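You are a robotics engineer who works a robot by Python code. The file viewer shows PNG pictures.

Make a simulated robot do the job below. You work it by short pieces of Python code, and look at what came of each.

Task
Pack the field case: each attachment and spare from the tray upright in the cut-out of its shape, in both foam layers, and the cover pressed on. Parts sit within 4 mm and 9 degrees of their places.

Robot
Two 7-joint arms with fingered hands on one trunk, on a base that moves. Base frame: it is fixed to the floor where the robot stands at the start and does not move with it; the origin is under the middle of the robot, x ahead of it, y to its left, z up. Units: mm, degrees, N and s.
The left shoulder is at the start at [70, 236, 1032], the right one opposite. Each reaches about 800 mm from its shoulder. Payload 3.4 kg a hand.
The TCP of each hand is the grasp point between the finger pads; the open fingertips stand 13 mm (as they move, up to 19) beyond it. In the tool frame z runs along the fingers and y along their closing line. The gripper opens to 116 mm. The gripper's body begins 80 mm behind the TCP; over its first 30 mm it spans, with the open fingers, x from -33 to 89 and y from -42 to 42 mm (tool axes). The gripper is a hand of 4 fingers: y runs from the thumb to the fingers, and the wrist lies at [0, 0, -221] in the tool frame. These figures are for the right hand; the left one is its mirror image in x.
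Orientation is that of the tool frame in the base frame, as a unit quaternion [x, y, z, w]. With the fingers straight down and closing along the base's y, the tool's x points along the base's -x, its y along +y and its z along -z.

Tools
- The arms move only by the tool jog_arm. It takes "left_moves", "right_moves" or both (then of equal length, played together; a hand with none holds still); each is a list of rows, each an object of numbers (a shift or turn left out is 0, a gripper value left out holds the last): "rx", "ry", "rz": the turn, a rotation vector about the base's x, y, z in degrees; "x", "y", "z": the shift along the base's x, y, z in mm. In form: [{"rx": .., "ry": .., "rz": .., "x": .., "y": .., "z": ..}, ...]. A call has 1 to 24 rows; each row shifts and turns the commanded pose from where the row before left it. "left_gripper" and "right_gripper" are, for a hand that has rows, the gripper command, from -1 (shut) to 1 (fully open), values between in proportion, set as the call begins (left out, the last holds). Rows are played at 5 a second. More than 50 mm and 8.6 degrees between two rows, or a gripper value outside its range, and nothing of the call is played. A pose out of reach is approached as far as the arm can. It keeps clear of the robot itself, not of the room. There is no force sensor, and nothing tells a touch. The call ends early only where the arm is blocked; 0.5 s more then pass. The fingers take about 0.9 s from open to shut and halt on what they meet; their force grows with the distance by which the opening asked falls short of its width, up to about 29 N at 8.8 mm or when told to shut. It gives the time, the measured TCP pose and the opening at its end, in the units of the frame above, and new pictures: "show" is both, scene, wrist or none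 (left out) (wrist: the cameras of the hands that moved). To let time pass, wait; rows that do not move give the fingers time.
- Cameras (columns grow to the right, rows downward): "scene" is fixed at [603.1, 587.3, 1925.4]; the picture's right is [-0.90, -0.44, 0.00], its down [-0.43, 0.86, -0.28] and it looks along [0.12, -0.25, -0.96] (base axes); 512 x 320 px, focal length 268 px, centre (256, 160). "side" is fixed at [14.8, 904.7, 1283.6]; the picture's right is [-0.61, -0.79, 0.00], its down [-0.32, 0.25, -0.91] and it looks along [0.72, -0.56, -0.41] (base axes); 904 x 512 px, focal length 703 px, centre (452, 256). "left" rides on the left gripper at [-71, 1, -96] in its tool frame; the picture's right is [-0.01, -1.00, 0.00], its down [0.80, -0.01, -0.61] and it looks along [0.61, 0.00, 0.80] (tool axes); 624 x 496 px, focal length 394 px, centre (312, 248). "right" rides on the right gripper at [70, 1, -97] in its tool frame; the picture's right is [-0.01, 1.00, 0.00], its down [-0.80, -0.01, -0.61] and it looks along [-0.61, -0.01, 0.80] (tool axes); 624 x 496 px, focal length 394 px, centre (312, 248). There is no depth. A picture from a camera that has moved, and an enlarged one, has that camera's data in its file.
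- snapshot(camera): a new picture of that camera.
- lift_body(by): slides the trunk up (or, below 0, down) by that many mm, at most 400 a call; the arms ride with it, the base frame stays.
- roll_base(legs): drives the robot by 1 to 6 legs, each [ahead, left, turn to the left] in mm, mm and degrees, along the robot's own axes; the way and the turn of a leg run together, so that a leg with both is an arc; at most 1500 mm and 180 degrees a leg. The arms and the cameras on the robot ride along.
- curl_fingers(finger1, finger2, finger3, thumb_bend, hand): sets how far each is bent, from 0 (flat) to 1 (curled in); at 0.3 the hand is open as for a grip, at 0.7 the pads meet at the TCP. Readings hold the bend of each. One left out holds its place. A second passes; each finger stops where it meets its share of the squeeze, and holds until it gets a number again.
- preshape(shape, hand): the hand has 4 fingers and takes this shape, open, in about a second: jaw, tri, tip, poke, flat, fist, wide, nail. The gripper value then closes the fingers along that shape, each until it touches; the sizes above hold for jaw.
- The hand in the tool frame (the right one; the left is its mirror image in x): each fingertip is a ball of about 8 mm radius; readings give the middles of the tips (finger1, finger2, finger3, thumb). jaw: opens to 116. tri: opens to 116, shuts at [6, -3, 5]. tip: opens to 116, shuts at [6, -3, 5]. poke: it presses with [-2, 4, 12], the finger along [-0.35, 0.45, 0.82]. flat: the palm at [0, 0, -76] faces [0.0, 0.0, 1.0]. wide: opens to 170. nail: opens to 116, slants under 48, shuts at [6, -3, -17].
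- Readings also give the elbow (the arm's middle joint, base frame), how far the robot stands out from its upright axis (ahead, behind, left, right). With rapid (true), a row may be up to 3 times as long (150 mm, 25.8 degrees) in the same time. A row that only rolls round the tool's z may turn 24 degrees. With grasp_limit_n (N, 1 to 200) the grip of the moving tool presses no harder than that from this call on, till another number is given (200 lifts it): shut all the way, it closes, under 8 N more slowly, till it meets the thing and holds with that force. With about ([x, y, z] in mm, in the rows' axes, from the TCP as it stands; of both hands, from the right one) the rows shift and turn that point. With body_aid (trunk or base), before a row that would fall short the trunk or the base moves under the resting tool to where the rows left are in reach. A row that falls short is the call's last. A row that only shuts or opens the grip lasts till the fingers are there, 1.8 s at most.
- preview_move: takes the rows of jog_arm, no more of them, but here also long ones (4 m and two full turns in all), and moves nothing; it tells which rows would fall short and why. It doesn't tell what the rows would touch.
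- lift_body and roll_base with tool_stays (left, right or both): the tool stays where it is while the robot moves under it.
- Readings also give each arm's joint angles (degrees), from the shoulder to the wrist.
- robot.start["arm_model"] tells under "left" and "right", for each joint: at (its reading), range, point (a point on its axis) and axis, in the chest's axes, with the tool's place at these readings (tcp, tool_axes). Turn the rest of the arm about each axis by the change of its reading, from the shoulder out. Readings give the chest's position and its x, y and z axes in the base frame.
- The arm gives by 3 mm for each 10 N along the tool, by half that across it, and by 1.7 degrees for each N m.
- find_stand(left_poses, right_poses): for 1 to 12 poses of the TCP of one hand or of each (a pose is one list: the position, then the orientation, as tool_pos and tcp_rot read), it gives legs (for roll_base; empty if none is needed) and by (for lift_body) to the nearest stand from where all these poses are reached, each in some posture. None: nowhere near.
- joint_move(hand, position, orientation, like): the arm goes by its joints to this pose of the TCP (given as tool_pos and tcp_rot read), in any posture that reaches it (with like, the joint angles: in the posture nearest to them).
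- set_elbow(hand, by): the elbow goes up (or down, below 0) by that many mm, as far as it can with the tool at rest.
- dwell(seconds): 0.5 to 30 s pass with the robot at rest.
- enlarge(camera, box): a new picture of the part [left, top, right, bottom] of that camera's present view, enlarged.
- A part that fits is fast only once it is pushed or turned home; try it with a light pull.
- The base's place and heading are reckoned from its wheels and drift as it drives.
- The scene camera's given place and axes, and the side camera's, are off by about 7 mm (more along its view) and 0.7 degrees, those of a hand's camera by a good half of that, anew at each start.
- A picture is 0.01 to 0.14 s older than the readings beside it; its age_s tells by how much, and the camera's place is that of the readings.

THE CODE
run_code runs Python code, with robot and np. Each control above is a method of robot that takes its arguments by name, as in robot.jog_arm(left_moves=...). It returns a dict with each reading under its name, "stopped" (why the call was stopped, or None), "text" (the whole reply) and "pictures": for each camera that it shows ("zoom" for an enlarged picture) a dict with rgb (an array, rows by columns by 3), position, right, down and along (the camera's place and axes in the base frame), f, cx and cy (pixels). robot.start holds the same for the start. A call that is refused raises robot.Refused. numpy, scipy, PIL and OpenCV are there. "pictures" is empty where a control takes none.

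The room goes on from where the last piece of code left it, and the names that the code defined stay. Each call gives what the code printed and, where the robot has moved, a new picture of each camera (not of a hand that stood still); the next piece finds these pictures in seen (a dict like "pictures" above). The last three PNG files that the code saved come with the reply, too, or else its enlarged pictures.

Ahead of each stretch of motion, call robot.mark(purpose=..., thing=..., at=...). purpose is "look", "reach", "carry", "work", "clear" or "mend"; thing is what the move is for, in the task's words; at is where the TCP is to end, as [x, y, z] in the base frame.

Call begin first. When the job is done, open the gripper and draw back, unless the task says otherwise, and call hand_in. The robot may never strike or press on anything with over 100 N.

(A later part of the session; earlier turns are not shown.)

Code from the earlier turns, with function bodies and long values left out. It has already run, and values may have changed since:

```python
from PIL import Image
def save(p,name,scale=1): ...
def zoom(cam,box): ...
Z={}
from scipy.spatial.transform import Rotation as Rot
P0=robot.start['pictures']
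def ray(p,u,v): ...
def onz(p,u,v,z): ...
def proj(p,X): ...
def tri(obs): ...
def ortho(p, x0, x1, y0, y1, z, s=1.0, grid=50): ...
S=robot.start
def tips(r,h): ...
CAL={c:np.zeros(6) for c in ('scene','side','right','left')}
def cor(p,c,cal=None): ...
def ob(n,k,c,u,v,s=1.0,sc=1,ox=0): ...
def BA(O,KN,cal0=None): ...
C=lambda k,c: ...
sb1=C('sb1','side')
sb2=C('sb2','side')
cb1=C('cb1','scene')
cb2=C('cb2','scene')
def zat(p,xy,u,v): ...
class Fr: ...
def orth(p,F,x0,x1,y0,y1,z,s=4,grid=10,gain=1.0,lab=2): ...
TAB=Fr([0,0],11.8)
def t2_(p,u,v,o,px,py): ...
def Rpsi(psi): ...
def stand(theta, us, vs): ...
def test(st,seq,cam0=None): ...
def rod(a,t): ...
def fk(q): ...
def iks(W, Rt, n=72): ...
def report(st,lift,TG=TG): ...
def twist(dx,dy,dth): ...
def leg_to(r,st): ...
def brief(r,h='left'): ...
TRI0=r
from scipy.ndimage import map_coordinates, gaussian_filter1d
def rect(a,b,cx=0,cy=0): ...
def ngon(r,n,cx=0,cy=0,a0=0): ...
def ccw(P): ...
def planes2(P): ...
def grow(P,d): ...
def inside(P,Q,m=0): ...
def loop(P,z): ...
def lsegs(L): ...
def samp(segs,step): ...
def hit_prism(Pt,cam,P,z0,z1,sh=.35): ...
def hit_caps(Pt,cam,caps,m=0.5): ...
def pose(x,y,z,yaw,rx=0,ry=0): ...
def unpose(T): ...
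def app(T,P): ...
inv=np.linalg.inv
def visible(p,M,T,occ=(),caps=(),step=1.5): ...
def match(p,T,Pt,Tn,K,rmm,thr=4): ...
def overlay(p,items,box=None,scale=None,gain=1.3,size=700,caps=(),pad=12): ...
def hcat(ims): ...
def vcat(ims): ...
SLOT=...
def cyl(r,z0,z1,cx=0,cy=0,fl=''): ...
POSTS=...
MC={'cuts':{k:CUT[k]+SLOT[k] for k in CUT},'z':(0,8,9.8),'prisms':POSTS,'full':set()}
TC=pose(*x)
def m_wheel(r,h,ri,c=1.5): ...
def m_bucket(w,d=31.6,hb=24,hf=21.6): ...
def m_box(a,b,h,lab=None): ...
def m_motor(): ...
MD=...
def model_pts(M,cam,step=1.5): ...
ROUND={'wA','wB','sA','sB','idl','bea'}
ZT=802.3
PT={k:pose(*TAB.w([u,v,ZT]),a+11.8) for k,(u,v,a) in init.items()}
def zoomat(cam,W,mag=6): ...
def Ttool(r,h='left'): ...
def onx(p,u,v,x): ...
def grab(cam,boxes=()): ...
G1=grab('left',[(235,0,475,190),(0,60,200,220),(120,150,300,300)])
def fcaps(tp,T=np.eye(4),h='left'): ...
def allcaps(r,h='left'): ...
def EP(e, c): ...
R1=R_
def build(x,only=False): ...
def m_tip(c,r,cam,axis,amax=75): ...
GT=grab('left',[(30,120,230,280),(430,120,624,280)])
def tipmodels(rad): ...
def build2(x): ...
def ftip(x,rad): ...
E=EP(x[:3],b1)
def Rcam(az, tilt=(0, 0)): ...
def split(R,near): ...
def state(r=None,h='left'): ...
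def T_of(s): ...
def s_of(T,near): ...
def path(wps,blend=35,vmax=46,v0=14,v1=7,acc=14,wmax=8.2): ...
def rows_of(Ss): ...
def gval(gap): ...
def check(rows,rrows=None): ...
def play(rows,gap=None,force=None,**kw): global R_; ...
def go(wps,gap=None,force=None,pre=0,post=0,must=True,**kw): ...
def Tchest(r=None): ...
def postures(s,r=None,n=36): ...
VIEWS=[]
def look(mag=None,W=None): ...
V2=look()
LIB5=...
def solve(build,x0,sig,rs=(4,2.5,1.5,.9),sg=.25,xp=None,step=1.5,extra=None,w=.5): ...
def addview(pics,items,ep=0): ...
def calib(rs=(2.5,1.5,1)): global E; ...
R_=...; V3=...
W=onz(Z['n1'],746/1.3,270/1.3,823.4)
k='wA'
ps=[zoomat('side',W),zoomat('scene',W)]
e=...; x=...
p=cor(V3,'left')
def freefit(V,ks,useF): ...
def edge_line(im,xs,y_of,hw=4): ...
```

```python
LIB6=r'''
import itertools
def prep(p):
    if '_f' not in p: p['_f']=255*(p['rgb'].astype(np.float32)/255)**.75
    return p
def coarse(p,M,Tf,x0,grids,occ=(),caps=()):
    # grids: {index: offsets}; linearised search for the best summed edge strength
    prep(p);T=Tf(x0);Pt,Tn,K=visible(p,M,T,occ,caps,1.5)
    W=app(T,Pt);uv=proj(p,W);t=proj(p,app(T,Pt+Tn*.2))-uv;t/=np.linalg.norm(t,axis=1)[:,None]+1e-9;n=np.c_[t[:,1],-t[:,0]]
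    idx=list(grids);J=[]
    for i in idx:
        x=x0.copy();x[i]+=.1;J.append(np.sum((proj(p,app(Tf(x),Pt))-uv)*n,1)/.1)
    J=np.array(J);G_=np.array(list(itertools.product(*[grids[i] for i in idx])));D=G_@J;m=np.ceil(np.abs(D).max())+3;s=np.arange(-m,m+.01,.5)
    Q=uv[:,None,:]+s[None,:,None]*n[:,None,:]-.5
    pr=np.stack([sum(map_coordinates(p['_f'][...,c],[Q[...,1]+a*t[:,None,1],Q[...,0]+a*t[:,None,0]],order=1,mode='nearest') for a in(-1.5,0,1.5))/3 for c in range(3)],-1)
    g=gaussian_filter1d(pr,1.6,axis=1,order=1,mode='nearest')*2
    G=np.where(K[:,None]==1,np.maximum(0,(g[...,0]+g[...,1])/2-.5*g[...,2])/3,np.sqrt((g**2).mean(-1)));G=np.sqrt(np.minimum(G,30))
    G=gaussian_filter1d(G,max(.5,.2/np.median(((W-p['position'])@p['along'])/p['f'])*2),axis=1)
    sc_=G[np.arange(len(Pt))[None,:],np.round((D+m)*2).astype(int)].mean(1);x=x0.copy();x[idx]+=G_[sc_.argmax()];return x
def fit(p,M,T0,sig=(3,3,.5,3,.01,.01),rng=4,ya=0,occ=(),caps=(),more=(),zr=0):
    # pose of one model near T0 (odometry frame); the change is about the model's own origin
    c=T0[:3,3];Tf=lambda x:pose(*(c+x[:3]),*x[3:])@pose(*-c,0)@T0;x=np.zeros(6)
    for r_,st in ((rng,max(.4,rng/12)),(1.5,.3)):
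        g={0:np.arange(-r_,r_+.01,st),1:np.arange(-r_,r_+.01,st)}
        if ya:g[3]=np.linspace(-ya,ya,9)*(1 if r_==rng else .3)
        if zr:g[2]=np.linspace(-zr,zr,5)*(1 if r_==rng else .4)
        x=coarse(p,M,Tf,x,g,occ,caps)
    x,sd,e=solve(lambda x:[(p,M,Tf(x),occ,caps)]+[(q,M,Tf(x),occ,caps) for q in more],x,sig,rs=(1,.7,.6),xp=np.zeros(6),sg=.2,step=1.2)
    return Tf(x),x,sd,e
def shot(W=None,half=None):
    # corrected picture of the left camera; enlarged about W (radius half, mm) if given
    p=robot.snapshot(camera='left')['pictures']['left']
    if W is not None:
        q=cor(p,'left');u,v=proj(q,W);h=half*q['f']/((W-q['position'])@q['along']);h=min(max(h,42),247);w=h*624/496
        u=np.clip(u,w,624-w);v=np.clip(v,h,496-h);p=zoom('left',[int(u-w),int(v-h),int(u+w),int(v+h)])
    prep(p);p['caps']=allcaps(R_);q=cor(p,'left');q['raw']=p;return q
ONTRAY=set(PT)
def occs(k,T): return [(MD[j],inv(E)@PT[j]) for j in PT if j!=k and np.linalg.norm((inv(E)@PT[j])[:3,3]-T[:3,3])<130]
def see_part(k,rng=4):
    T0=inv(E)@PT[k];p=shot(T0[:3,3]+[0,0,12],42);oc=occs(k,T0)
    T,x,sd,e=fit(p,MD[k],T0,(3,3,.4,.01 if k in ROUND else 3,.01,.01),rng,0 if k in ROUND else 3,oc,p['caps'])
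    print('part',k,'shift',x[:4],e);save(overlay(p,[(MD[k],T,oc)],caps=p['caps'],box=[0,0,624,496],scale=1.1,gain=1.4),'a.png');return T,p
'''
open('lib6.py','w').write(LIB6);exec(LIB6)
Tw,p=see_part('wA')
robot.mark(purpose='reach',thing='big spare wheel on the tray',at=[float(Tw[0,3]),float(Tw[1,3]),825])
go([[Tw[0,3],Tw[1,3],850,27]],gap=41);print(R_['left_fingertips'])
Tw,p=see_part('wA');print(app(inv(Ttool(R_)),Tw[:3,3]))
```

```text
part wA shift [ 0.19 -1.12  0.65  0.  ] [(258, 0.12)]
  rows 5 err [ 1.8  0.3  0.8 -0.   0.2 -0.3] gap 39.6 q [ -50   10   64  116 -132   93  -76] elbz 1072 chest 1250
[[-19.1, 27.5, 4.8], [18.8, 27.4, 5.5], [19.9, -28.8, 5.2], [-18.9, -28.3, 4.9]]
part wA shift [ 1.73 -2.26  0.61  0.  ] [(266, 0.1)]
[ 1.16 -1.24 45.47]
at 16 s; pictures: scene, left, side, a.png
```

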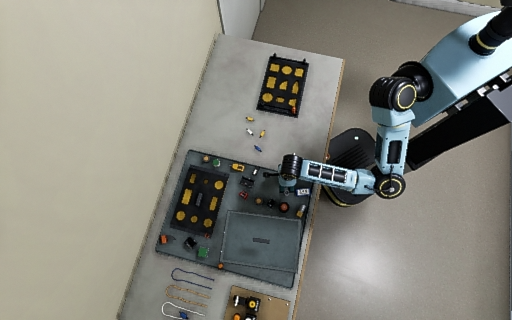

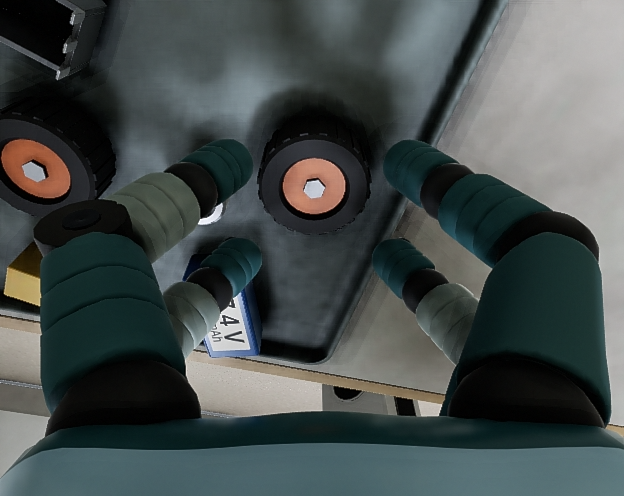

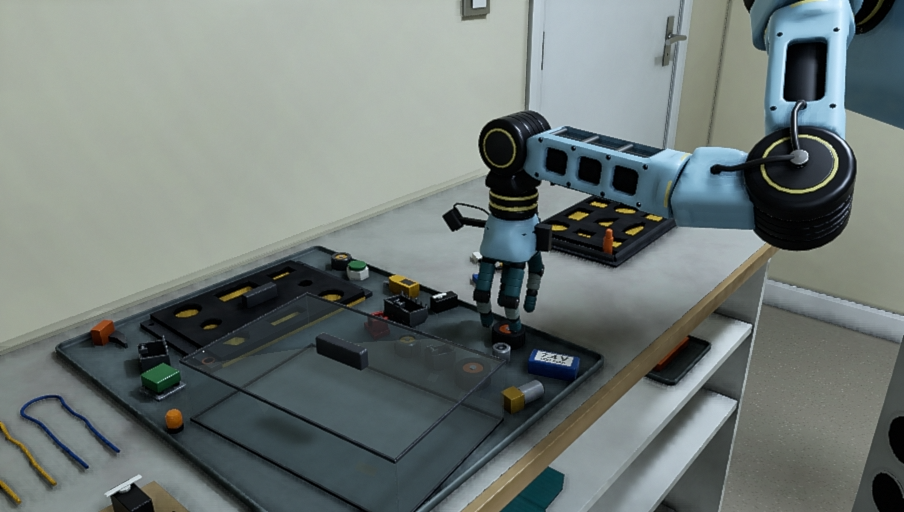

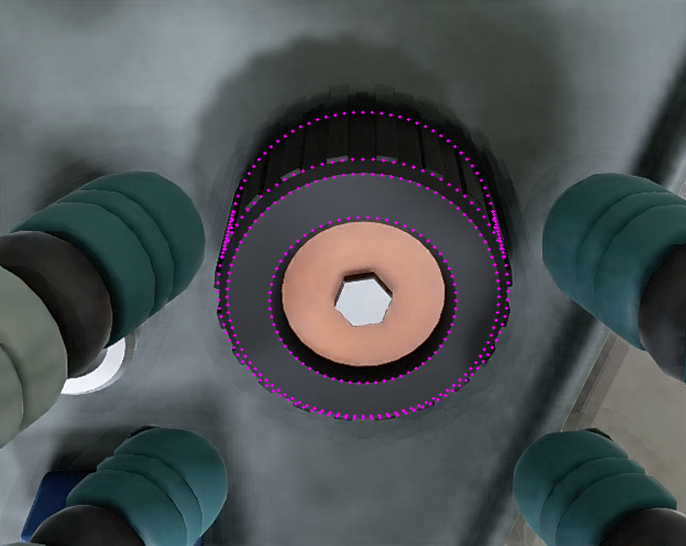

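```python
go([[Tw[0,3],Tw[1,3],Tw[2,3]+21,state()[3]]],v0=8,acc=6,v1=4)
r=play([{'z':0}],gap=22,force=12);print(r['clock'],r['left_finger_gap'],r['left_fingertips'],r['left_bend'])
def in_hand(k,G0,p=None,rng=3,sig=(3,3,1,3,2,2),half=42):
    Tt=Ttool(R_);T0=Tt@G0;p=p or shot(T0[:3,3]+[0,0,10],half);sig=list(sig)
    if k in ROUND: sig[3]=.01
    T,x,sd,e=fit(p,MD[k],T0,sig,rng,0 if k in ROUND else 4,(),p['caps'])
    G=inv(Tt)@T;print('in hand',k,'shift',x,'sd',sd,e,'origin in tool',G[:3,3]);return G,p
G=inv(Ttool(R_))@Tw;G,p=in_hand('wA',G,sig=(3,3,1,3,.3,.3));save(overlay(p,[(MD['wA'],Ttool(R_)@G,())],caps=p['caps'],box=[0,0,624,496],scale=1.1,gain=1.4),'a.png')
```

```text
rows 4 err [-1.2 -0.6  0.6  0.  -0.1  0.1] gap 40.1 q [ -48   10   62  112 -134   91  -77] elbz 1068 chest 1250
18.3 26.7 [[-18.9, 20.3, 4.7], [19.2, 19.8, 3.4], [19.6, -18.9, 3.5], [-19.0, -19.0, 3.9]] [0.62, 0.62, 0.62, 0.61]
in hand wA shift [ 0.03 -0.58  0.84 -0.   -0.07 -0.07] sd [0.22 0.14 0.27 0.01 0.26 0.26] [(185, 0.09)] origin in tool [-1.46 -0.3  20.73]
at 18 s; pictures: scene, left, side, a.png
```

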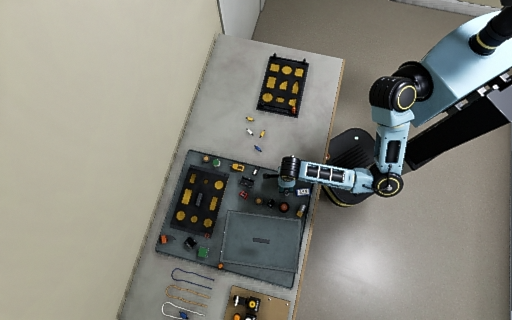

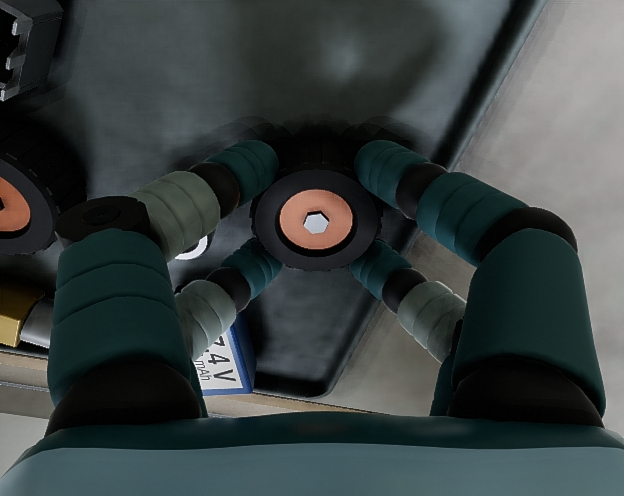

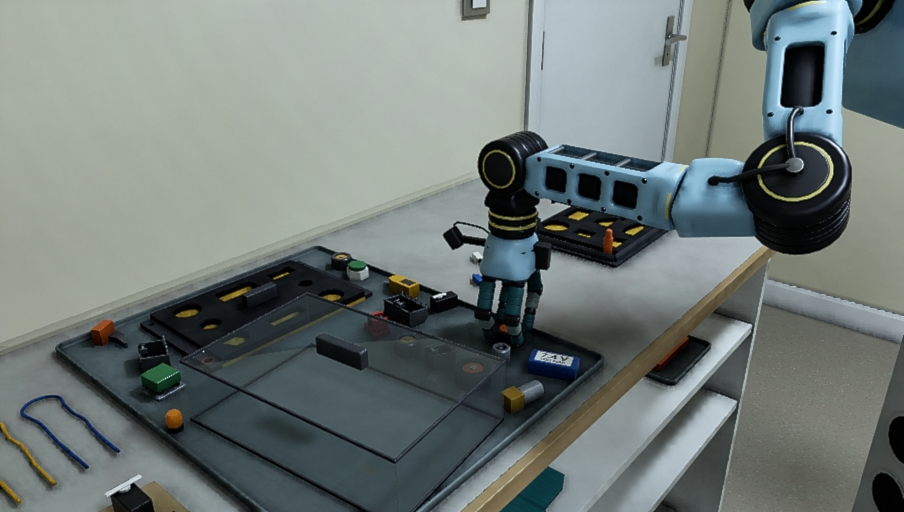

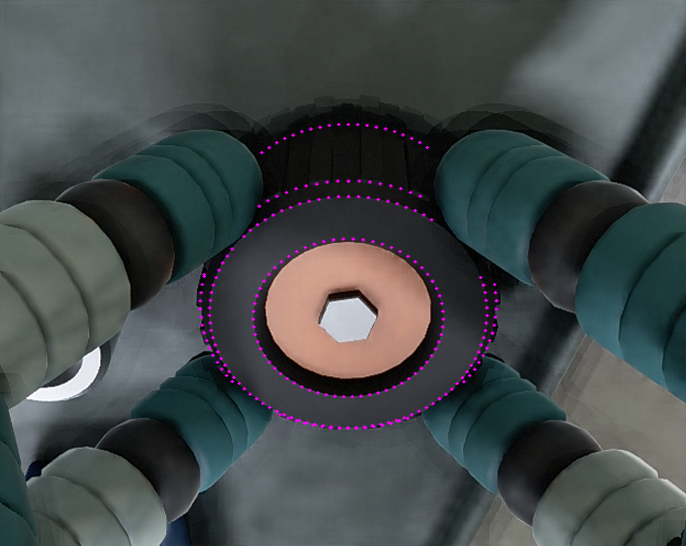

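```python
LIB7=r'''
def slotT(k,TCo,yaw=0,dz=0): return TCo@pose(*SLOT[k],dz,yaw)
def hand_for(k,G,Ts,near):
    # hand state that puts the held part on Ts; round parts keep the hand's heading near
    if k in ROUND:
        s=s_of(Ts@inv(G),near);Ts=Ts@pose(0,0,0,near-s[3])
    return s_of(Ts@inv(G),near)
def level(G):
    # drop the measured tilt of the held part (keeps its middle)
    T=T_of([0,0,0,0,0,0])@G;c=app(T,[0,0,12]);T2=pose(0,0,0,unpose(T)[3]);T2[:3,3]=c-[0,0,12];return inv(T_of([0,0,0,0,0,0]))@T2
def see_case(p,T0,occ,rng=4,M=None):
    M=M or MC;c=Ttool(R_)[:3,3].copy();c[2]=T0[2,3];off=pose(*app(inv(T0),c),0)
    Ms=shiftM(M,-off[:3,3]);T,x,sd,e=fit(p,Ms,T0@off,(4,4,1.5,1,.25,.25),rng,0,occ,p['caps'],zr=1.5)
    print('case shift',x,'sd',sd,e);return T@inv(off)
def shiftM(M,d):
    o=dict(M);o['prisms']=[(P+d[:2],a,b,f) for P,a,b,f in M.get('prisms',[])];o['segs']=[(np.array(a)+d,np.array(b)+d) for a,b in M.get('segs',[])]
    if 'cuts' in M:o['cuts']={k:P+d[:2] for k,P in M['cuts'].items()}
    return o
PLACED={}
def case_occ(TCo): return [(MD[j],TCo@T) for j,T in PLACED.items()]
'''
open('lib7.py','w').write(LIB7);exec(LIB7)
G=level(G);TCo=inv(E)@TC;k='wA';sl='wB'
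h=hand_for(k,G,slotT(sl,TCo,0,22),13);s0=state();print(h)
robot.mark(purpose='carry',thing='big spare wheel to its round cut-out',at=[float(v) for v in h[:3]-[0,0,20]])
go([[*s0[:2],905,s0[3]],[*h[:2],905,h[3]],h],blend=45)
G,p=in_hand(k,G);Tt=Ttool(R_);pf=shot();TCo=see_case(pf,TCo,[(MD[k],Tt@G)]+case_occ(TCo))
print('part in slot',unpose(inv(slotT(sl,TCo))@Tt@G))
save(overlay(pf,[(MC,TCo,[(MD[k],Tt@G)]),(MD[k],Tt@G,())],caps=pf['caps'],box=[0,0,624,430],scale=2,gain=1.4),'a.png')
```

```text
[ 822.25 -147.22  853.06   13.      0.      0.  ]
  rows 18 err [ 1.1  0.  -0.5  0.3 -0.1  0.1] gap 26.3 q [  37   32  -39   81 -135   94  -17] elbz 1068 chest 1252
in hand wA shift [ 0.39 -1.26  0.33  0.    0.06 -0.69] sd [0.28 0.18 0.28 0.01 0.54 0.46] [(187, 0.1)] origin in tool [-1.51 -1.61 20.4 ]
case shift [-0.29 -0.62  1.4   0.13  0.13 -0.15] sd [0.15 0.13 0.26 0.08 0.1  0.15] [(133, 0.08)]
part in slot [  1.58  -0.97  20.47 -26.7   -0.09  -0.47]
at 23 s; pictures: scene, left, side, a.png
```

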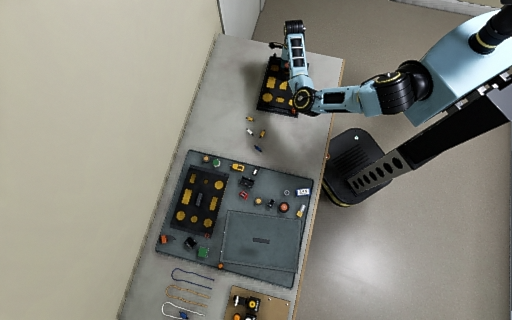

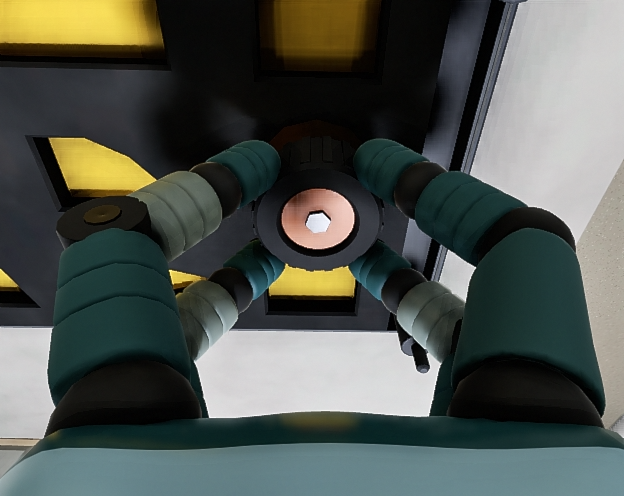

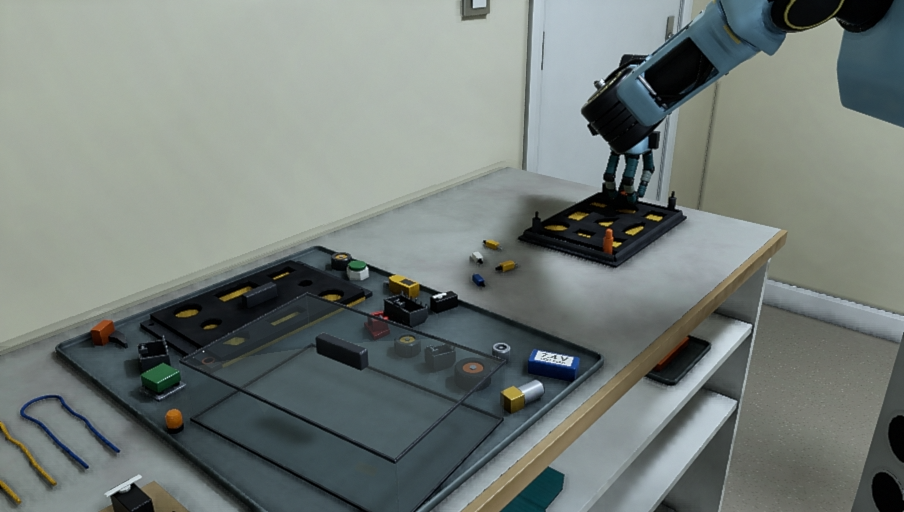

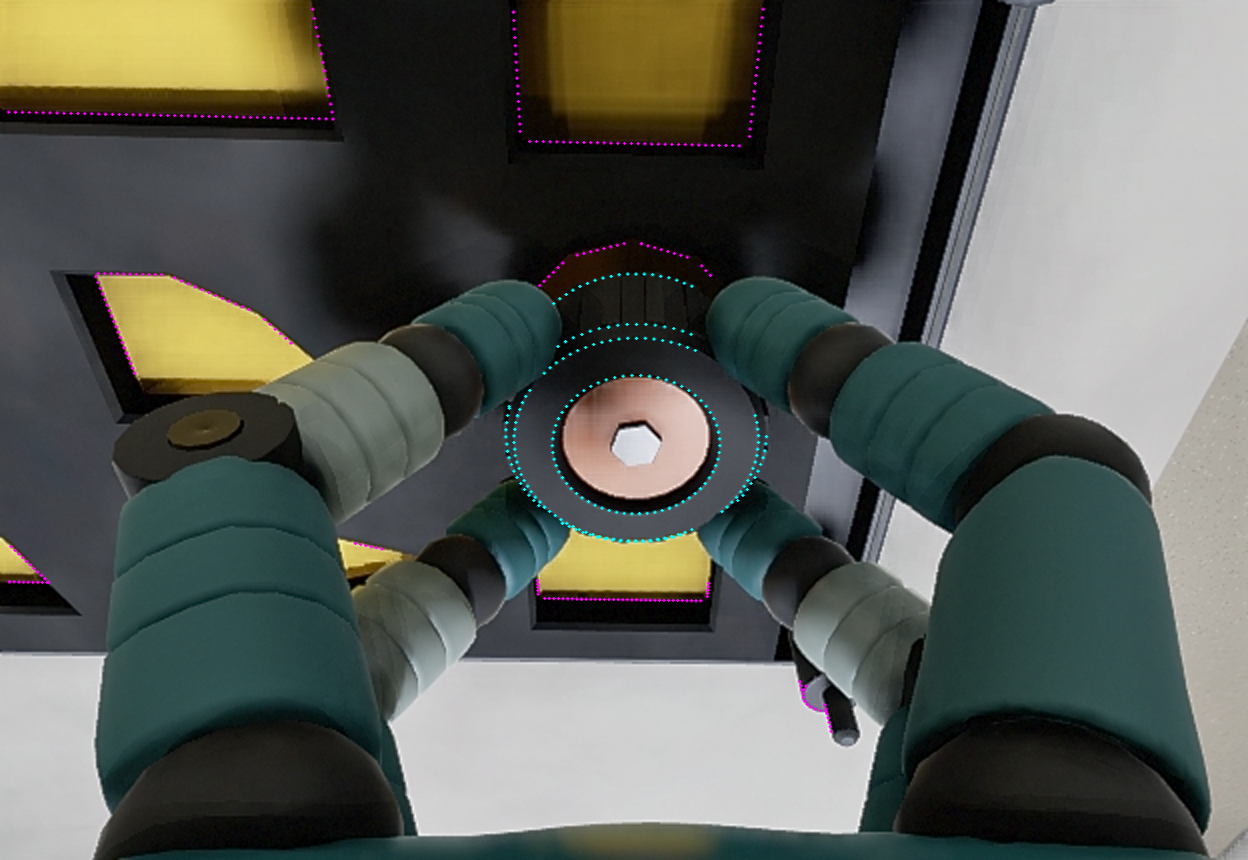

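```python
rel=inv(slotT(sl,TCo))@Tt@G;Tw_=slotT(sl,TC)@rel
ps=zoomat('side',Tw_[:3,3]+[0,0,10]);cw=[(app(TC@inv(TCo),a),app(TC@inv(TCo),b),r) for a,b,r in pf['caps']]
save(overlay(ps,[(MD[k],Tw_,()),(MC,TC,[(MD[k],Tw_)])],caps=cw,size=1000,pad=80,gain=2),'a.png')
addview([pf['raw']],[(0,MC,TC.copy(),[(MD[k],Tw_)])])
```

```text
at 23 s; pictures: a.png
```

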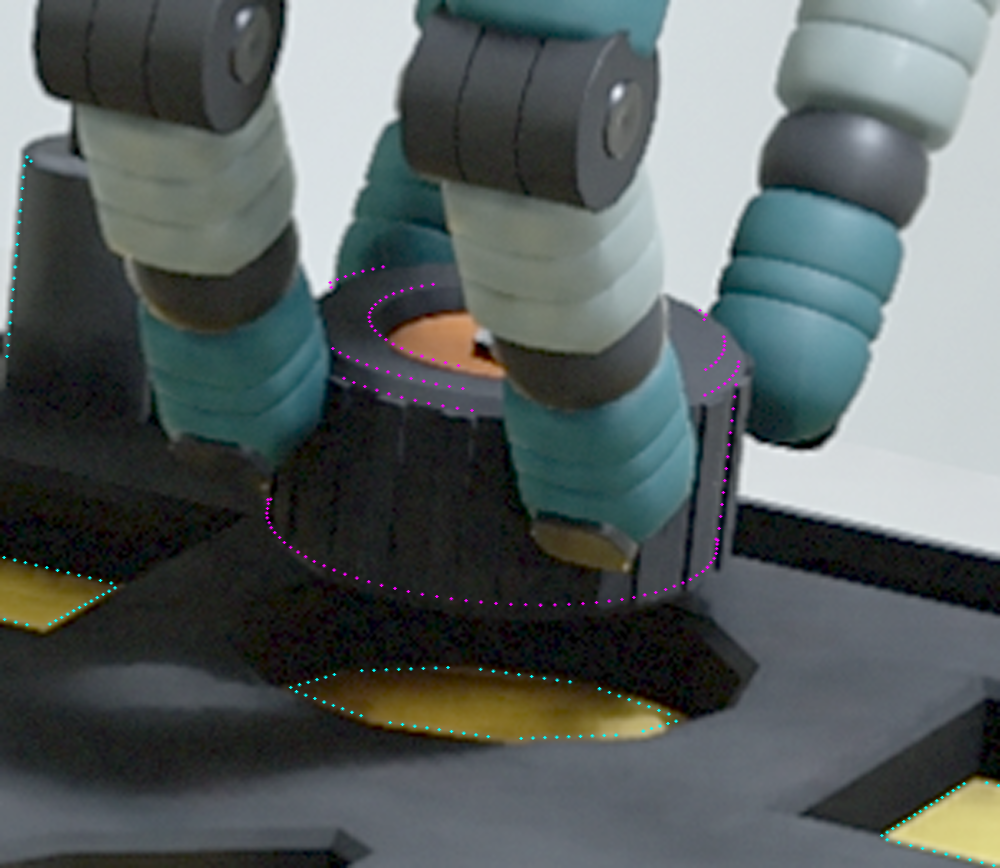

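```python
LIB8=r'''
def moveP(p,A):
    q=dict(p);q['position']=app(A,p['position'])
    for a in('right','down','along'):q[a]=A[:3,:3]@p[a]
    return q
def measure(k,sl,G,TCo,yaw=0,show=True,rng=4,tilt=2):
    Tt=Ttool(R_);G,p=in_hand(k,G,sig=(3,3,1,3,tilt,tilt));pf=shot();TCo=see_case(pf,TCo,[(MD[k],Tt@G)]+case_occ(TCo),rng)
    A=TCo@inv(TCS);T=Tt@G;ps=prep(moveP(zoomat('side',app(inv(A),T[:3,3])+[0,0,10]),A));r1=unpose(inv(slotT(sl,TCo,yaw))@T)
    c=T[:3,3]+[0,0,12];Tf=lambda x:pose(*(c+x[:3]),*x[3:])@pose(*-c,0)@T;oc=case_occ(TCo)
    x,sd,e=solve(lambda x:[(p,MD[k],Tf(x),(),p['caps']),(ps,MD[k],Tf(x),oc+[(MC,TCo)],p['caps'])],np.zeros(6),[1,1,1,.01 if k in ROUND else 1,tilt/2,tilt/2],rs=(1,.7),sg=.25,step=1.2)
    T=Tf(x);G=inv(Tt)@T;print('part in slot: hand cam',r1,'with side',unpose(inv(slotT(sl,TCo,yaw))@T),e)
    if show:
        a=overlay(pf,[(MC,TCo,[(MD[k],T)]+oc),(MD[k],T,())],caps=pf['caps'],box=[60,0,564,400],scale=1.6,gain=1.5)
        b=overlay(ps,[(MD[k],T,oc),(MC,TCo,[(MD[k],T)]+oc)],caps=pf['caps'],size=560,pad=60,gain=1.9);save(hcat([a,b]),'a.png')
    return G,TCo
def lower(k,sl,G,TCo,yaw,dz,lev=True):
    s0=state();G=level(G) if lev else G
    if lev:   # keep the hand's present lean
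        T=Ttool(R_)@G
    h=hand_for(k,G,slotT(sl,TCo,yaw,dz),s0[3]);rel=app(inv(slotT(sl,TCo)),(Ttool(R_)@G)[:3,3])
    up=min(rel[2]-dz,max(14.-dz,(rel[2]-dz)*.55));m=h.copy();m[2]+=up
    return go([m,h],blend=3,v0=5,acc=2,v1=3,vmax=7,wmax=4)
'''
open('lib8.py','w').write(LIB8);exec(LIB8)
x,sd_,e=solve(lambda x:[(p_,MC,pose(*x),(),()) for p_ in (sb1,sb2)],unpose(TC)[:4],[.5,.5,.5,.1],rs=(1,.7));TCS=pose(*x);print(x-unpose(TC)[:4])
G,TCo=measure(k,sl,G,TCo,show=False)
lower(k,sl,G,TCo,0,2.5)
G,TCo=measure(k,sl,G,TCo)
```

```text
[-0.86  0.76  0.36  0.  ]
in hand wA shift [ 0.27  0.07  0.22  0.    0.07 -0.42] sd [0.27 0.18 0.27 0.01 0.54 0.47] [(185, 0.09)] origin in tool [-1.79 -1.61 20.19]
case shift [ 0.12 -0.07  0.08 -0.05  0.02 -0.11] sd [0.14 0.13 0.25 0.08 0.1  0.15] [(140, 0.08)]
part in slot: hand cam [  1.8   -0.87  20.6  -26.65   0.04  -0.76] with side [  1.4   -0.97  20.14 -26.64  -0.21  -1.02] [(181, 0.11), (87, 0.08)]
  rows 4 err [-0.8 -0.5  0.  -0.1  0.1 -0.1] gap 26.3 q [  36   31  -40   79 -136   92  -17] elbz 1069 chest 1252
in hand wA shift [-0.9   2.53  0.56  0.    0.81  1.38] sd [0.24 0.19 0.25 0.01 0.56 0.44] [(187, 0.09)] origin in tool [-1.09  0.97 20.1 ]
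case shift [-0.39  1.97 -0.21  0.15 -0.13  0.12] sd [0.14 0.21 0.18 0.14 0.18 0.15] [(187, 0.08)]
part in slot: hand cam [ -1.03   0.32   3.33 -26.93   0.88   0.12] with side [ -0.96   0.24   3.32 -26.93   0.61  -0.24] [(183, 0.1), (85, 0.12)]
at 25 s; pictures: scene, left, side, a.png
```

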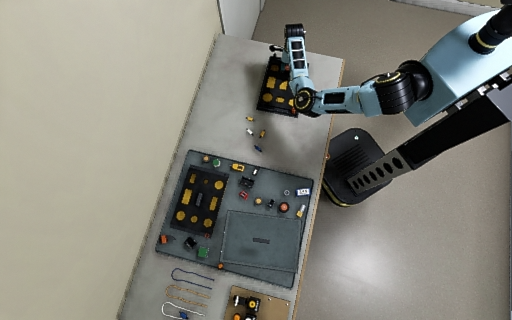

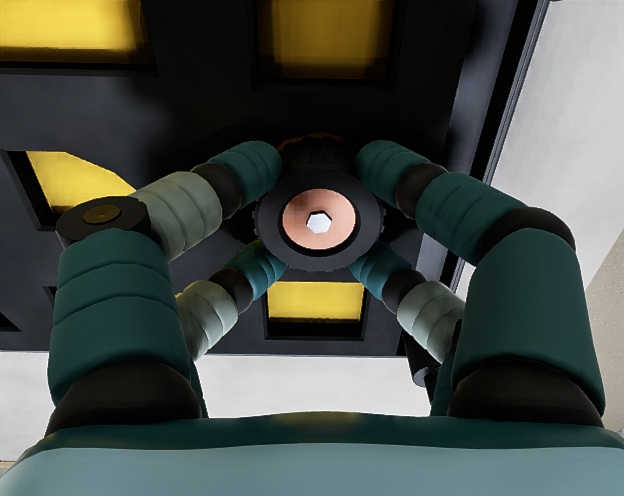

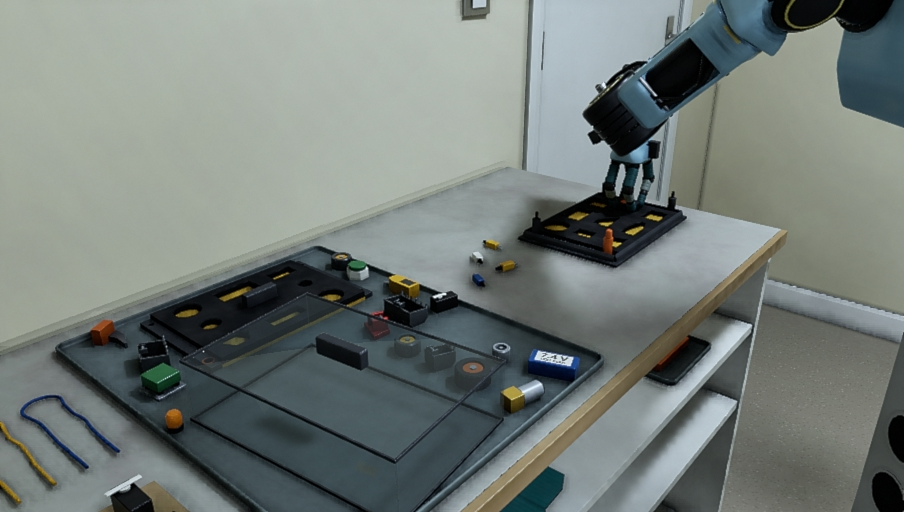

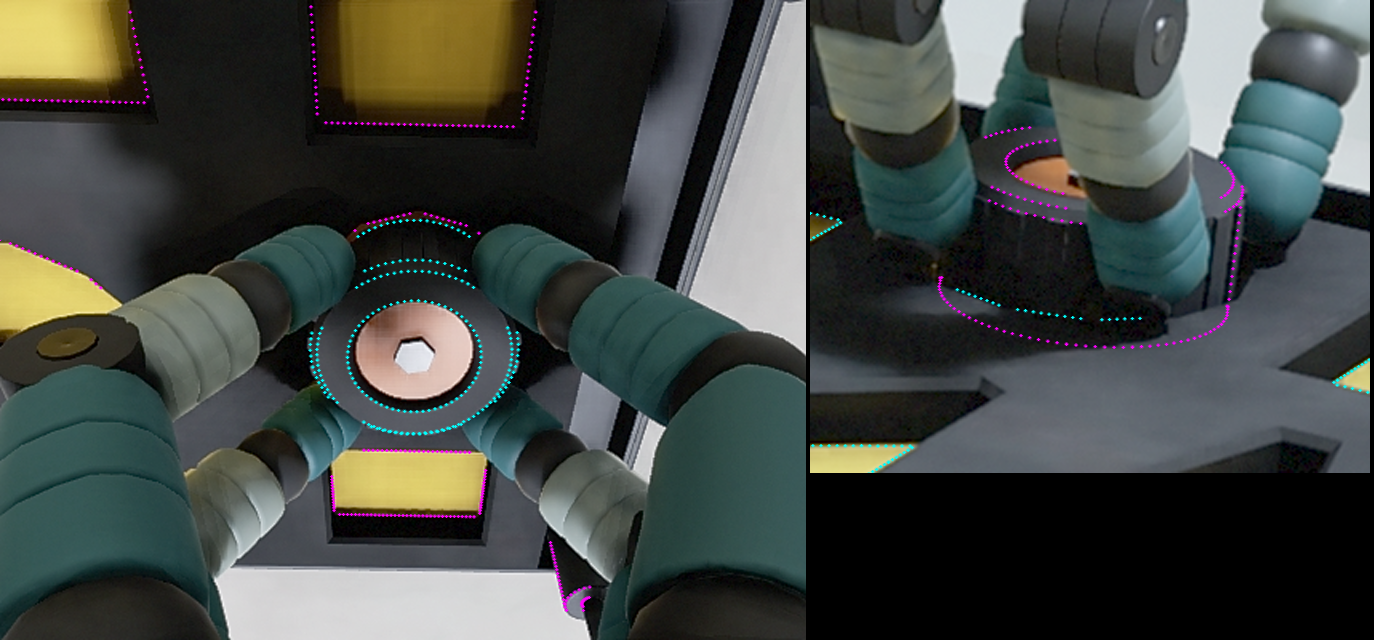

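```python
def Tcam(p):
    T=np.eye(4);R=np.array([p['right'],p['down'],p['along']]).T;U,_,Vt=np.linalg.svd(R);T[:3,:3]=U@Vt;T[:3,3]=p['position'];return T
cur=robot.snapshot(camera='left')['pictures']['left']
Ls=[(P0['left'],S),(Z['tri_l'],TRI0),(G1[0],R1),(V2,V2['r']),(V3,V3['r']),(cur,R_),(seen['left'],R_)]
for p_,r_ in Ls:
    T=inv(Ttool(r_))@Tcam(p_);print(T[:3,3],Rot.from_matrix(T[:3,:3]).as_euler('xyz',degrees=True))
print(R_['left_tool_pos'],R_['left_tcp_rot'],repr(cur['position']),cur['right'])
```

```text
[-70.31  -0.49 -94.44] [-37.27  -0.02 -90.55]
[-70.41  -0.39 -94.34] [-37.32   0.04 -90.55]
[-71.5    1.14 -95.74] [-37.41  -0.05 -90.45]
[-71.73   1.47 -95.28] [-37.31  -0.04 -90.59]
[-70.62   0.55 -96.15] [-37.31  -0.07 -90.54]
[-70.91   2.2  -95.84] [-37.42   0.05 -90.59]
[-70.91   2.2  -95.84] [-37.42   0.05 -90.59]
[821.1, -147.1, 835.0] [-0.115, 0.993, 0.002, 0.003] array([ 889.1, -129.2,  931.3]) [ 0.24 -0.97 -0.  ]
at 25 s; pictures: none, as the robot has not moved
```

```python
LIB9=r'''
TM_=pose(-70.9,.75,-95.4,-90.55,-37.34,-.02)
def rebase(p,r):
    T=Ttool(r)@TM_;p.update(position=T[:3,3].copy(),right=T[:3,0].copy(),down=T[:3,1].copy(),along=T[:3,2].copy());return p
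def shot(W=None,half=None):
    p=rebase(dict(robot.snapshot(camera='left')['pictures']['left']),R_)
    if W is not None:
        q=cor(p,'left');u,v=proj(q,W);h=half*q['f']/((W-q['position'])@q['along']);h=min(max(h,42),247);w=h*624/496
        u=np.clip(u,w,624-w);v=np.clip(v,h,496-h);p=rebase(dict(zoom('left',[int(u-w),int(v-h),int(u+w),int(v+h)])),R_)
    prep(p);p['caps']=allcaps(R_);q=cor(p,'left');q['raw']=p;return q
def pdist(Q,P,z0,z1):
    A=P;B=np.roll(P,-1,0);D=B-A;q=Q[:,None,:2]-A;t=np.clip((q*D).sum(-1)/(D*D).sum(-1),0,1);d=np.linalg.norm(q-t[...,None]*D,axis=-1).min(1)
    d=np.where(inside(P,Q),0,d);return np.hypot(d,np.maximum(0,np.maximum(Q[:,2]-z1,z0-Q[:,2])))
def balls(tp):
    o=[]
    for (a,b,r),rr in zip(fcaps(tp),[11,12.5,9.5,8.3]*4):
        o+=[[*(a+(b-a)*t),rr] for t in np.linspace(0,1,5)]
    o+=[[x,y,-95,15] for x in(-18,0,18,30) for y in(-27,0,27)]+[[-75,y,-97,17] for y in(-5,5)]
    return np.array(o)
def jawtips(gap): return np.array([[-19,1,5],[19,1,5],[19,-1,5],[-19,-1,5.]])*[1,gap/2+8,1]
def clearance(T,tp,obst):
    b=balls(tp);W=app(T,b[:,:3]);o={}
    for n,(M,To) in obst.items():
        Q=app(inv(To),W);o[n]=min((pdist(Q,P,z0,z1)-b[:,3]).min() for P,z0,z1,f in M['prisms'])
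    return dict(sorted(((n,round(float(v),1)) for n,v in o.items()),key=lambda a:a[1])[:3])
MCOV={'prisms':[(rect(189.5,288.3),0,78.2,''),(rect(14,64),78.2,99.2,'')]}
USLOT={'sA':(58,80),'bat':(58,0),'srv':(58,-80),'idl':(0,80),'bea':(0,-80),'hex':(-58,80),'mot':(-58,0),'sB':(-58,-80)}
UCUT={'sA':ngon(18.3,12),'sB':ngon(18.3,12),'bat':rect(30.2,60.2),'srv':rect(20.2,40.2),'idl':ngon(13.4,10),'bea':ngon(10.6,8),'hex':ngon(18.7,6,a0=30),'mot':rect(22.6,54.4)}
MU={'cuts':{k:UCUT[k]+USLOT[k] for k in UCUT},'z':(0,8,9.8),'prisms':[(rect(13.5,52),9.8,30.5,'B')],'full':set()}
MUB={'prisms':[(rect(175,240),-5,9.8,''),(rect(175,271),-5,2.8,''),(rect(13.5,52),9.8,30.5,'')]}
MRIM={'prisms':[(rect(560,5,818,185),800,808,''),(rect(560,5,818,615),800,808,''),(rect(5,430,545,400),800,808,''),(rect(5,430,1092,400),800,808,'')]}
def tray_obst(k):
    o={j:(MD[j],PT[j]) for j in PT if j!=k};o['rim']=(MRIM,pose(0,0,0,11.8));o['cover']=(MCOV,TCOV)
    if LAYER_ON_TRAY:o['layer']=(MUB,TU)
    return o
'''
open('lib9.py','w').write(LIB9);exec(LIB9)
TCOV=pose(*TAB.w([700.7,471.5,802.3]),11.8+6.82-90);TU=pose(*TAB.w([984.3,380,807.5]),11.7);LAYER_ON_TRAY=True
for p_ in G1+GT:rebase(p_,R1)
rebase(V2,V2['r']);rebase(V3,V3['r'])
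VIEWS.pop();pf=shot();Tw_=TC@inv(TCo)@Ttool(R_)@G;addview([pf['raw']],[(0,MC,TC.copy(),[(MD[k],Tw_)])])
import re
src=LIB5.replace('[.1,.1,.1,.4,.4,.4]','[.12,.12,.12,.7,.7,.7]').replace('ftip(x[:6],8)/1.2','ftip(x[:6],8)/.9');exec(src)
calib(rs=(3,2,1.5,1));print(ftip(CAL['left'],8).round(1))
G,TCo=measure(k,sl,G,inv(E)@TC,show=False)
for az in range(70,111,5):print(az,clearance(T_of([*PT['wB'][:2,3],ZT+21,az+11.8,0,0]),jawtips(38),tray_obst('wB')))
```

```text
cal [  0.12  -0.39   0.02  -0.91   6.23 -10.59] sd [0.08 0.1  0.08 0.42 0.3  0.62]
epochs [array([-6.24, -2.2 ,  0.61, -1.74])]
noise [[-0.06 -0.07  0.06  1.24 -1.39 -1.21]
 [ 0.07 -0.07 -0.08 -1.2  -0.22  0.48]
 [ 0.16  0.03 -0.16 -1.12  0.71 -0.48]
 [-0.01 -0.01  0.08  0.14 -0.35  0.53]]
[(298, 0.23), (110, 0.33), (108, 0.25), (169, 0.45), (180, 0.35), (114, 0.27), (120, 0.2), (162, 0.38), (86, 0.35), (179, 0.25), (193, 0.35), (79, 0.2), (104, 0.26), (128, 0.8), (101, 0.33), (61, 0.18), (172, 0.24), (93, 0.2), (116, 0.22), (99, 0.33), (100, 0.13)]
[ 0.2 -0.1 -0.3 -0.1 -0.3 -0.5 -0.   0.2  0.1  0.  -0.2 -0.6 -0.1  0.3  0.3  0.1  0.2  0.5  0.   0.6  0.7  0.6  0.6  0.7]
in hand wA shift [ 0.05 -1.04 -0.69  0.    0.43  0.38] sd [0.25 0.19 0.26 0.01 0.56 0.43] [(188, 0.1)] origin in tool [-0.97 -0.15 20.79]
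case shift [ 0.21  0.28  0.74  0.22 -0.04 -0.06] sd [0.14 0.21 0.19 0.14 0.19 0.16] [(181, 0.08)]
part in slot: hand cam [ -1.06   0.18   3.38 -26.92   1.01   0.18] with side [ -1.01   0.01   3.3  -26.92   0.51  -0.32] [(184, 0.11), (86, 0.15)]
70 {'cover': -6.3, 'nb': 2.0, 'mot': 13.3}
75 {'cover': -3.1, 'nb': 3.5, 'mot': 14.7}
80 {'cover': 0.4, 'nb': 4.2, 'mot': 16.7}
85 {'cover': 4.0, 'nb': 4.3, 'mot': 14.4}
90 {'nb': 1.5, 'cover': 7.9, 'mot': 12.6}
95 {'nb': -0.9, 'mot': 11.5, 'cover': 12.0}
100 {'nb': -2.2, 'cover': 10.9, 'mot': 11.1}
105 {'nb': -2.3, 'cover': 6.9, 'mot': 11.0}
110 {'nb': -2.1, 'cover': 3.0, 'mot': 11.1}
at 25 s; pictures: 183_zoom.png, 186_zoom.png
```

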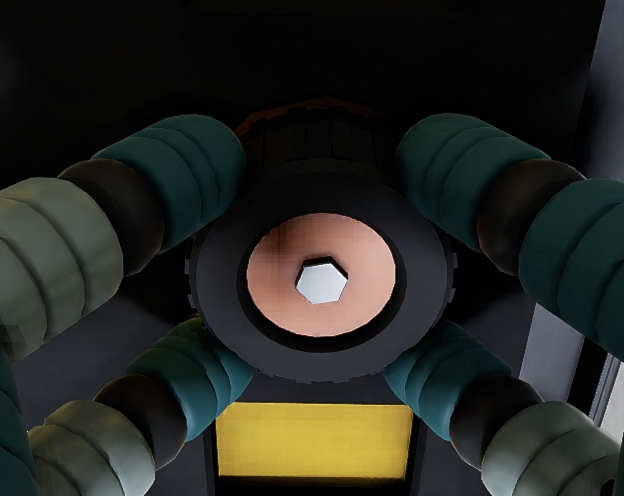

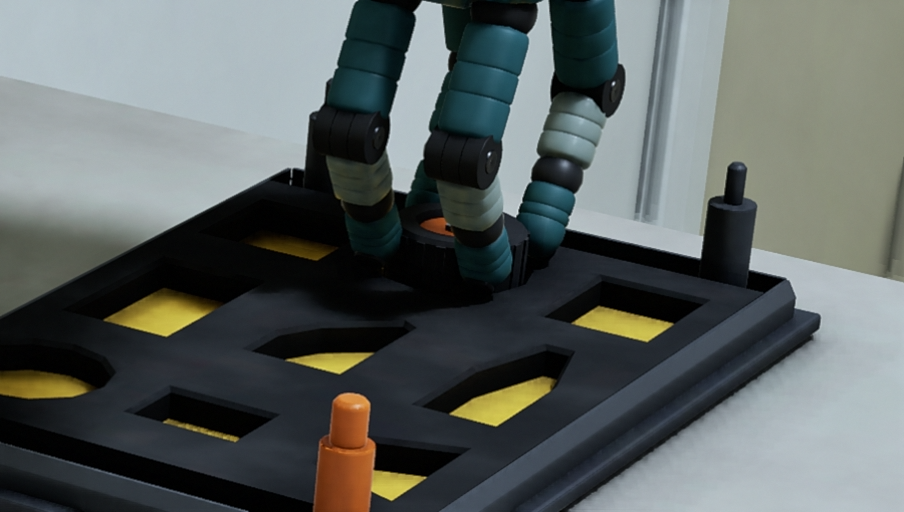

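```python
LIB10=r'''
MCASE={'prisms':[(rect(200,300),-10,10.3,'')]+POSTS}
def all_obst(skip=()):
    o={j:(MD[j],PT[j]) for j in PT};o['rim']=(MRIM,pose(0,0,0,11.8));o['cover']=(MCOV,TCOV);o['layer']=(MUB,TU);o['case']=(MCASE,TC)
    for j,T in PLACED.items():o['in_'+j]=(MD[j],TC@T)
    return {n:v for n,v in o.items() if n not in skip}
def sweep(wps,tp,skip=(),held=None,**kw):
    Ss=path([state()]+list(wps),**kw);Ss=Ss+[(a+b)/2 for a,b in zip(Ss[:-1],Ss[1:])];b=balls(tp)
    if held: 
        Mh,G=held;Q=np.vstack([samp(lsegs(loop(P,z0)),6)[0] for P,z0,z1,f in Mh['prisms']]);b=np.vstack([b,np.c_[app(G,Q),np.zeros(len(Q))]])
    W=np.vstack([app(E@T_of(s),b[:,:3]) for s in Ss]);rr=np.tile(b[:,3],len(Ss));o={}
    for n,(M,To) in all_obst(skip).items():
        Q=app(inv(To),W);o[n]=min((pdist(Q,P,z0,z1)-rr).min() for P,z0,z1,f in M['prisms'])
    o=dict(sorted(((n,round(float(v),1)) for n,v in o.items()),key=lambda a:a[1])[:4]);print('  sweep',o);return o
def fl(v): return [round(float(a),1) for a in v[:3]]
def grasp_state(T,off,az_rel,near,zb):
    # TCP over the part's point off (x,y in the part), zb = part's underside below the TCP; az_rel: camera direction in the part's frame
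    c=app(T,[off[0],off[1],zb]);a=unpose(T)[3]+az_rel;return np.r_[c,near+(a-near+180)%360-180,0,0]
def check_placed(k,sl,yaw=0,ref=None):
    T0=slotT(sl,TCS,yaw);W=T0[:3,3]+[0,0,12];ps=prep(zoomat('side',W));pc_=prep(moveP(zoomat('scene',W),TCS@inv(TCN)))
    oc=[(MD[j],TCS@T) for j,T in PLACED.items() if j!=k]+[({'prisms':[(rect(190,290),-10,9.5,'')]+POSTS},TCS)]
    if ref is not None:oc=oc+ref
    Tf=lambda x:T0@pose(*x);x=coarse(ps,MD[k],Tf,np.zeros(6),{0:np.arange(-2,2.1,.4),2:np.arange(-1,8,.4)},oc)
    x,sd,e=solve(lambda x:[(q,MD[k],Tf(x),oc,()) for q in(ps,pc_)],x,[1.5,1.5,3,.01 if k in ROUND else 2,4,4],rs=(1.2,.9,.7),xp=np.zeros(6))
    print('placed',k,x,e);PLACED[k]=inv(TCS)@Tf(x*[1,1,1,1,1,1])
    return hcat([overlay(q,[(MD[k],Tf(x),oc)],size=300,pad=pd,gain=1.8) for q,pd in((ps,40),(pc_,16))])
'''
open('lib10.py','w').write(LIB10);exec(LIB10)
x,sd_,e=solve(lambda x:[(p_,MC,pose(*x),(),()) for p_ in (cb1,cb2)],unpose(TC)[:4],[.7,.7,.3,.1],rs=(1.5,1));TCN=pose(*x);print(x-unpose(TC)[:4])
robot.mark(purpose='clear',thing='big spare wheel in its cut-out',at=fl(state()+[0,0,60,0,0,0]))
play([{'z':0}],gap=38);del PT['wA'];PLACED['wA']=pose(*SLOT['wB'],0,0);MC['full'].add('wB')
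k='wB';Tp=inv(E)@PT[k];s0=state();h=np.r_[Tp[:2,3],Tp[2,3]+48,98.2,0,0]
wps=[[*s0[:2],900,s0[3]],[*h[:2],905,h[3]],h];sweep(wps,jawtips(38),blend=[45,30])
robot.mark(purpose='reach',thing='second big spare wheel',at=fl(h-[0,0,27,0,0,0]))
go(wps,blend=[45,30]);Tp,p=see_part(k);print(app(inv(Ttool(R_)),Tp[:3,3]))
save(hcat([np.array(Image.open('a.png')),check_placed('wA','wB')]),'a.png')
```

```text
[-0.2   0.61  0.6   0.04]
  sweep {'case': 1.3, 'in_wA': 1.9, 'cover': 7.9, 'wB': 16.5}
  rows 20 err [ 0.2  1.   0.  -0.1 -0.2 -0. ] gap 37.4 q [ -52   12   76   99 -127   91  -23] elbz 1084 chest 1249
part wB shift [ 0.11 -0.36  0.59  0.  ] [(260, 0.13)]
[ 1.16  0.27 47.42]
placed wA [-1.63 -1.61 -1.88  0.   -1.37  3.55] [(58, 0.23), (203, 0.35)]
at 31 s; pictures: scene, left, side, a.png
```

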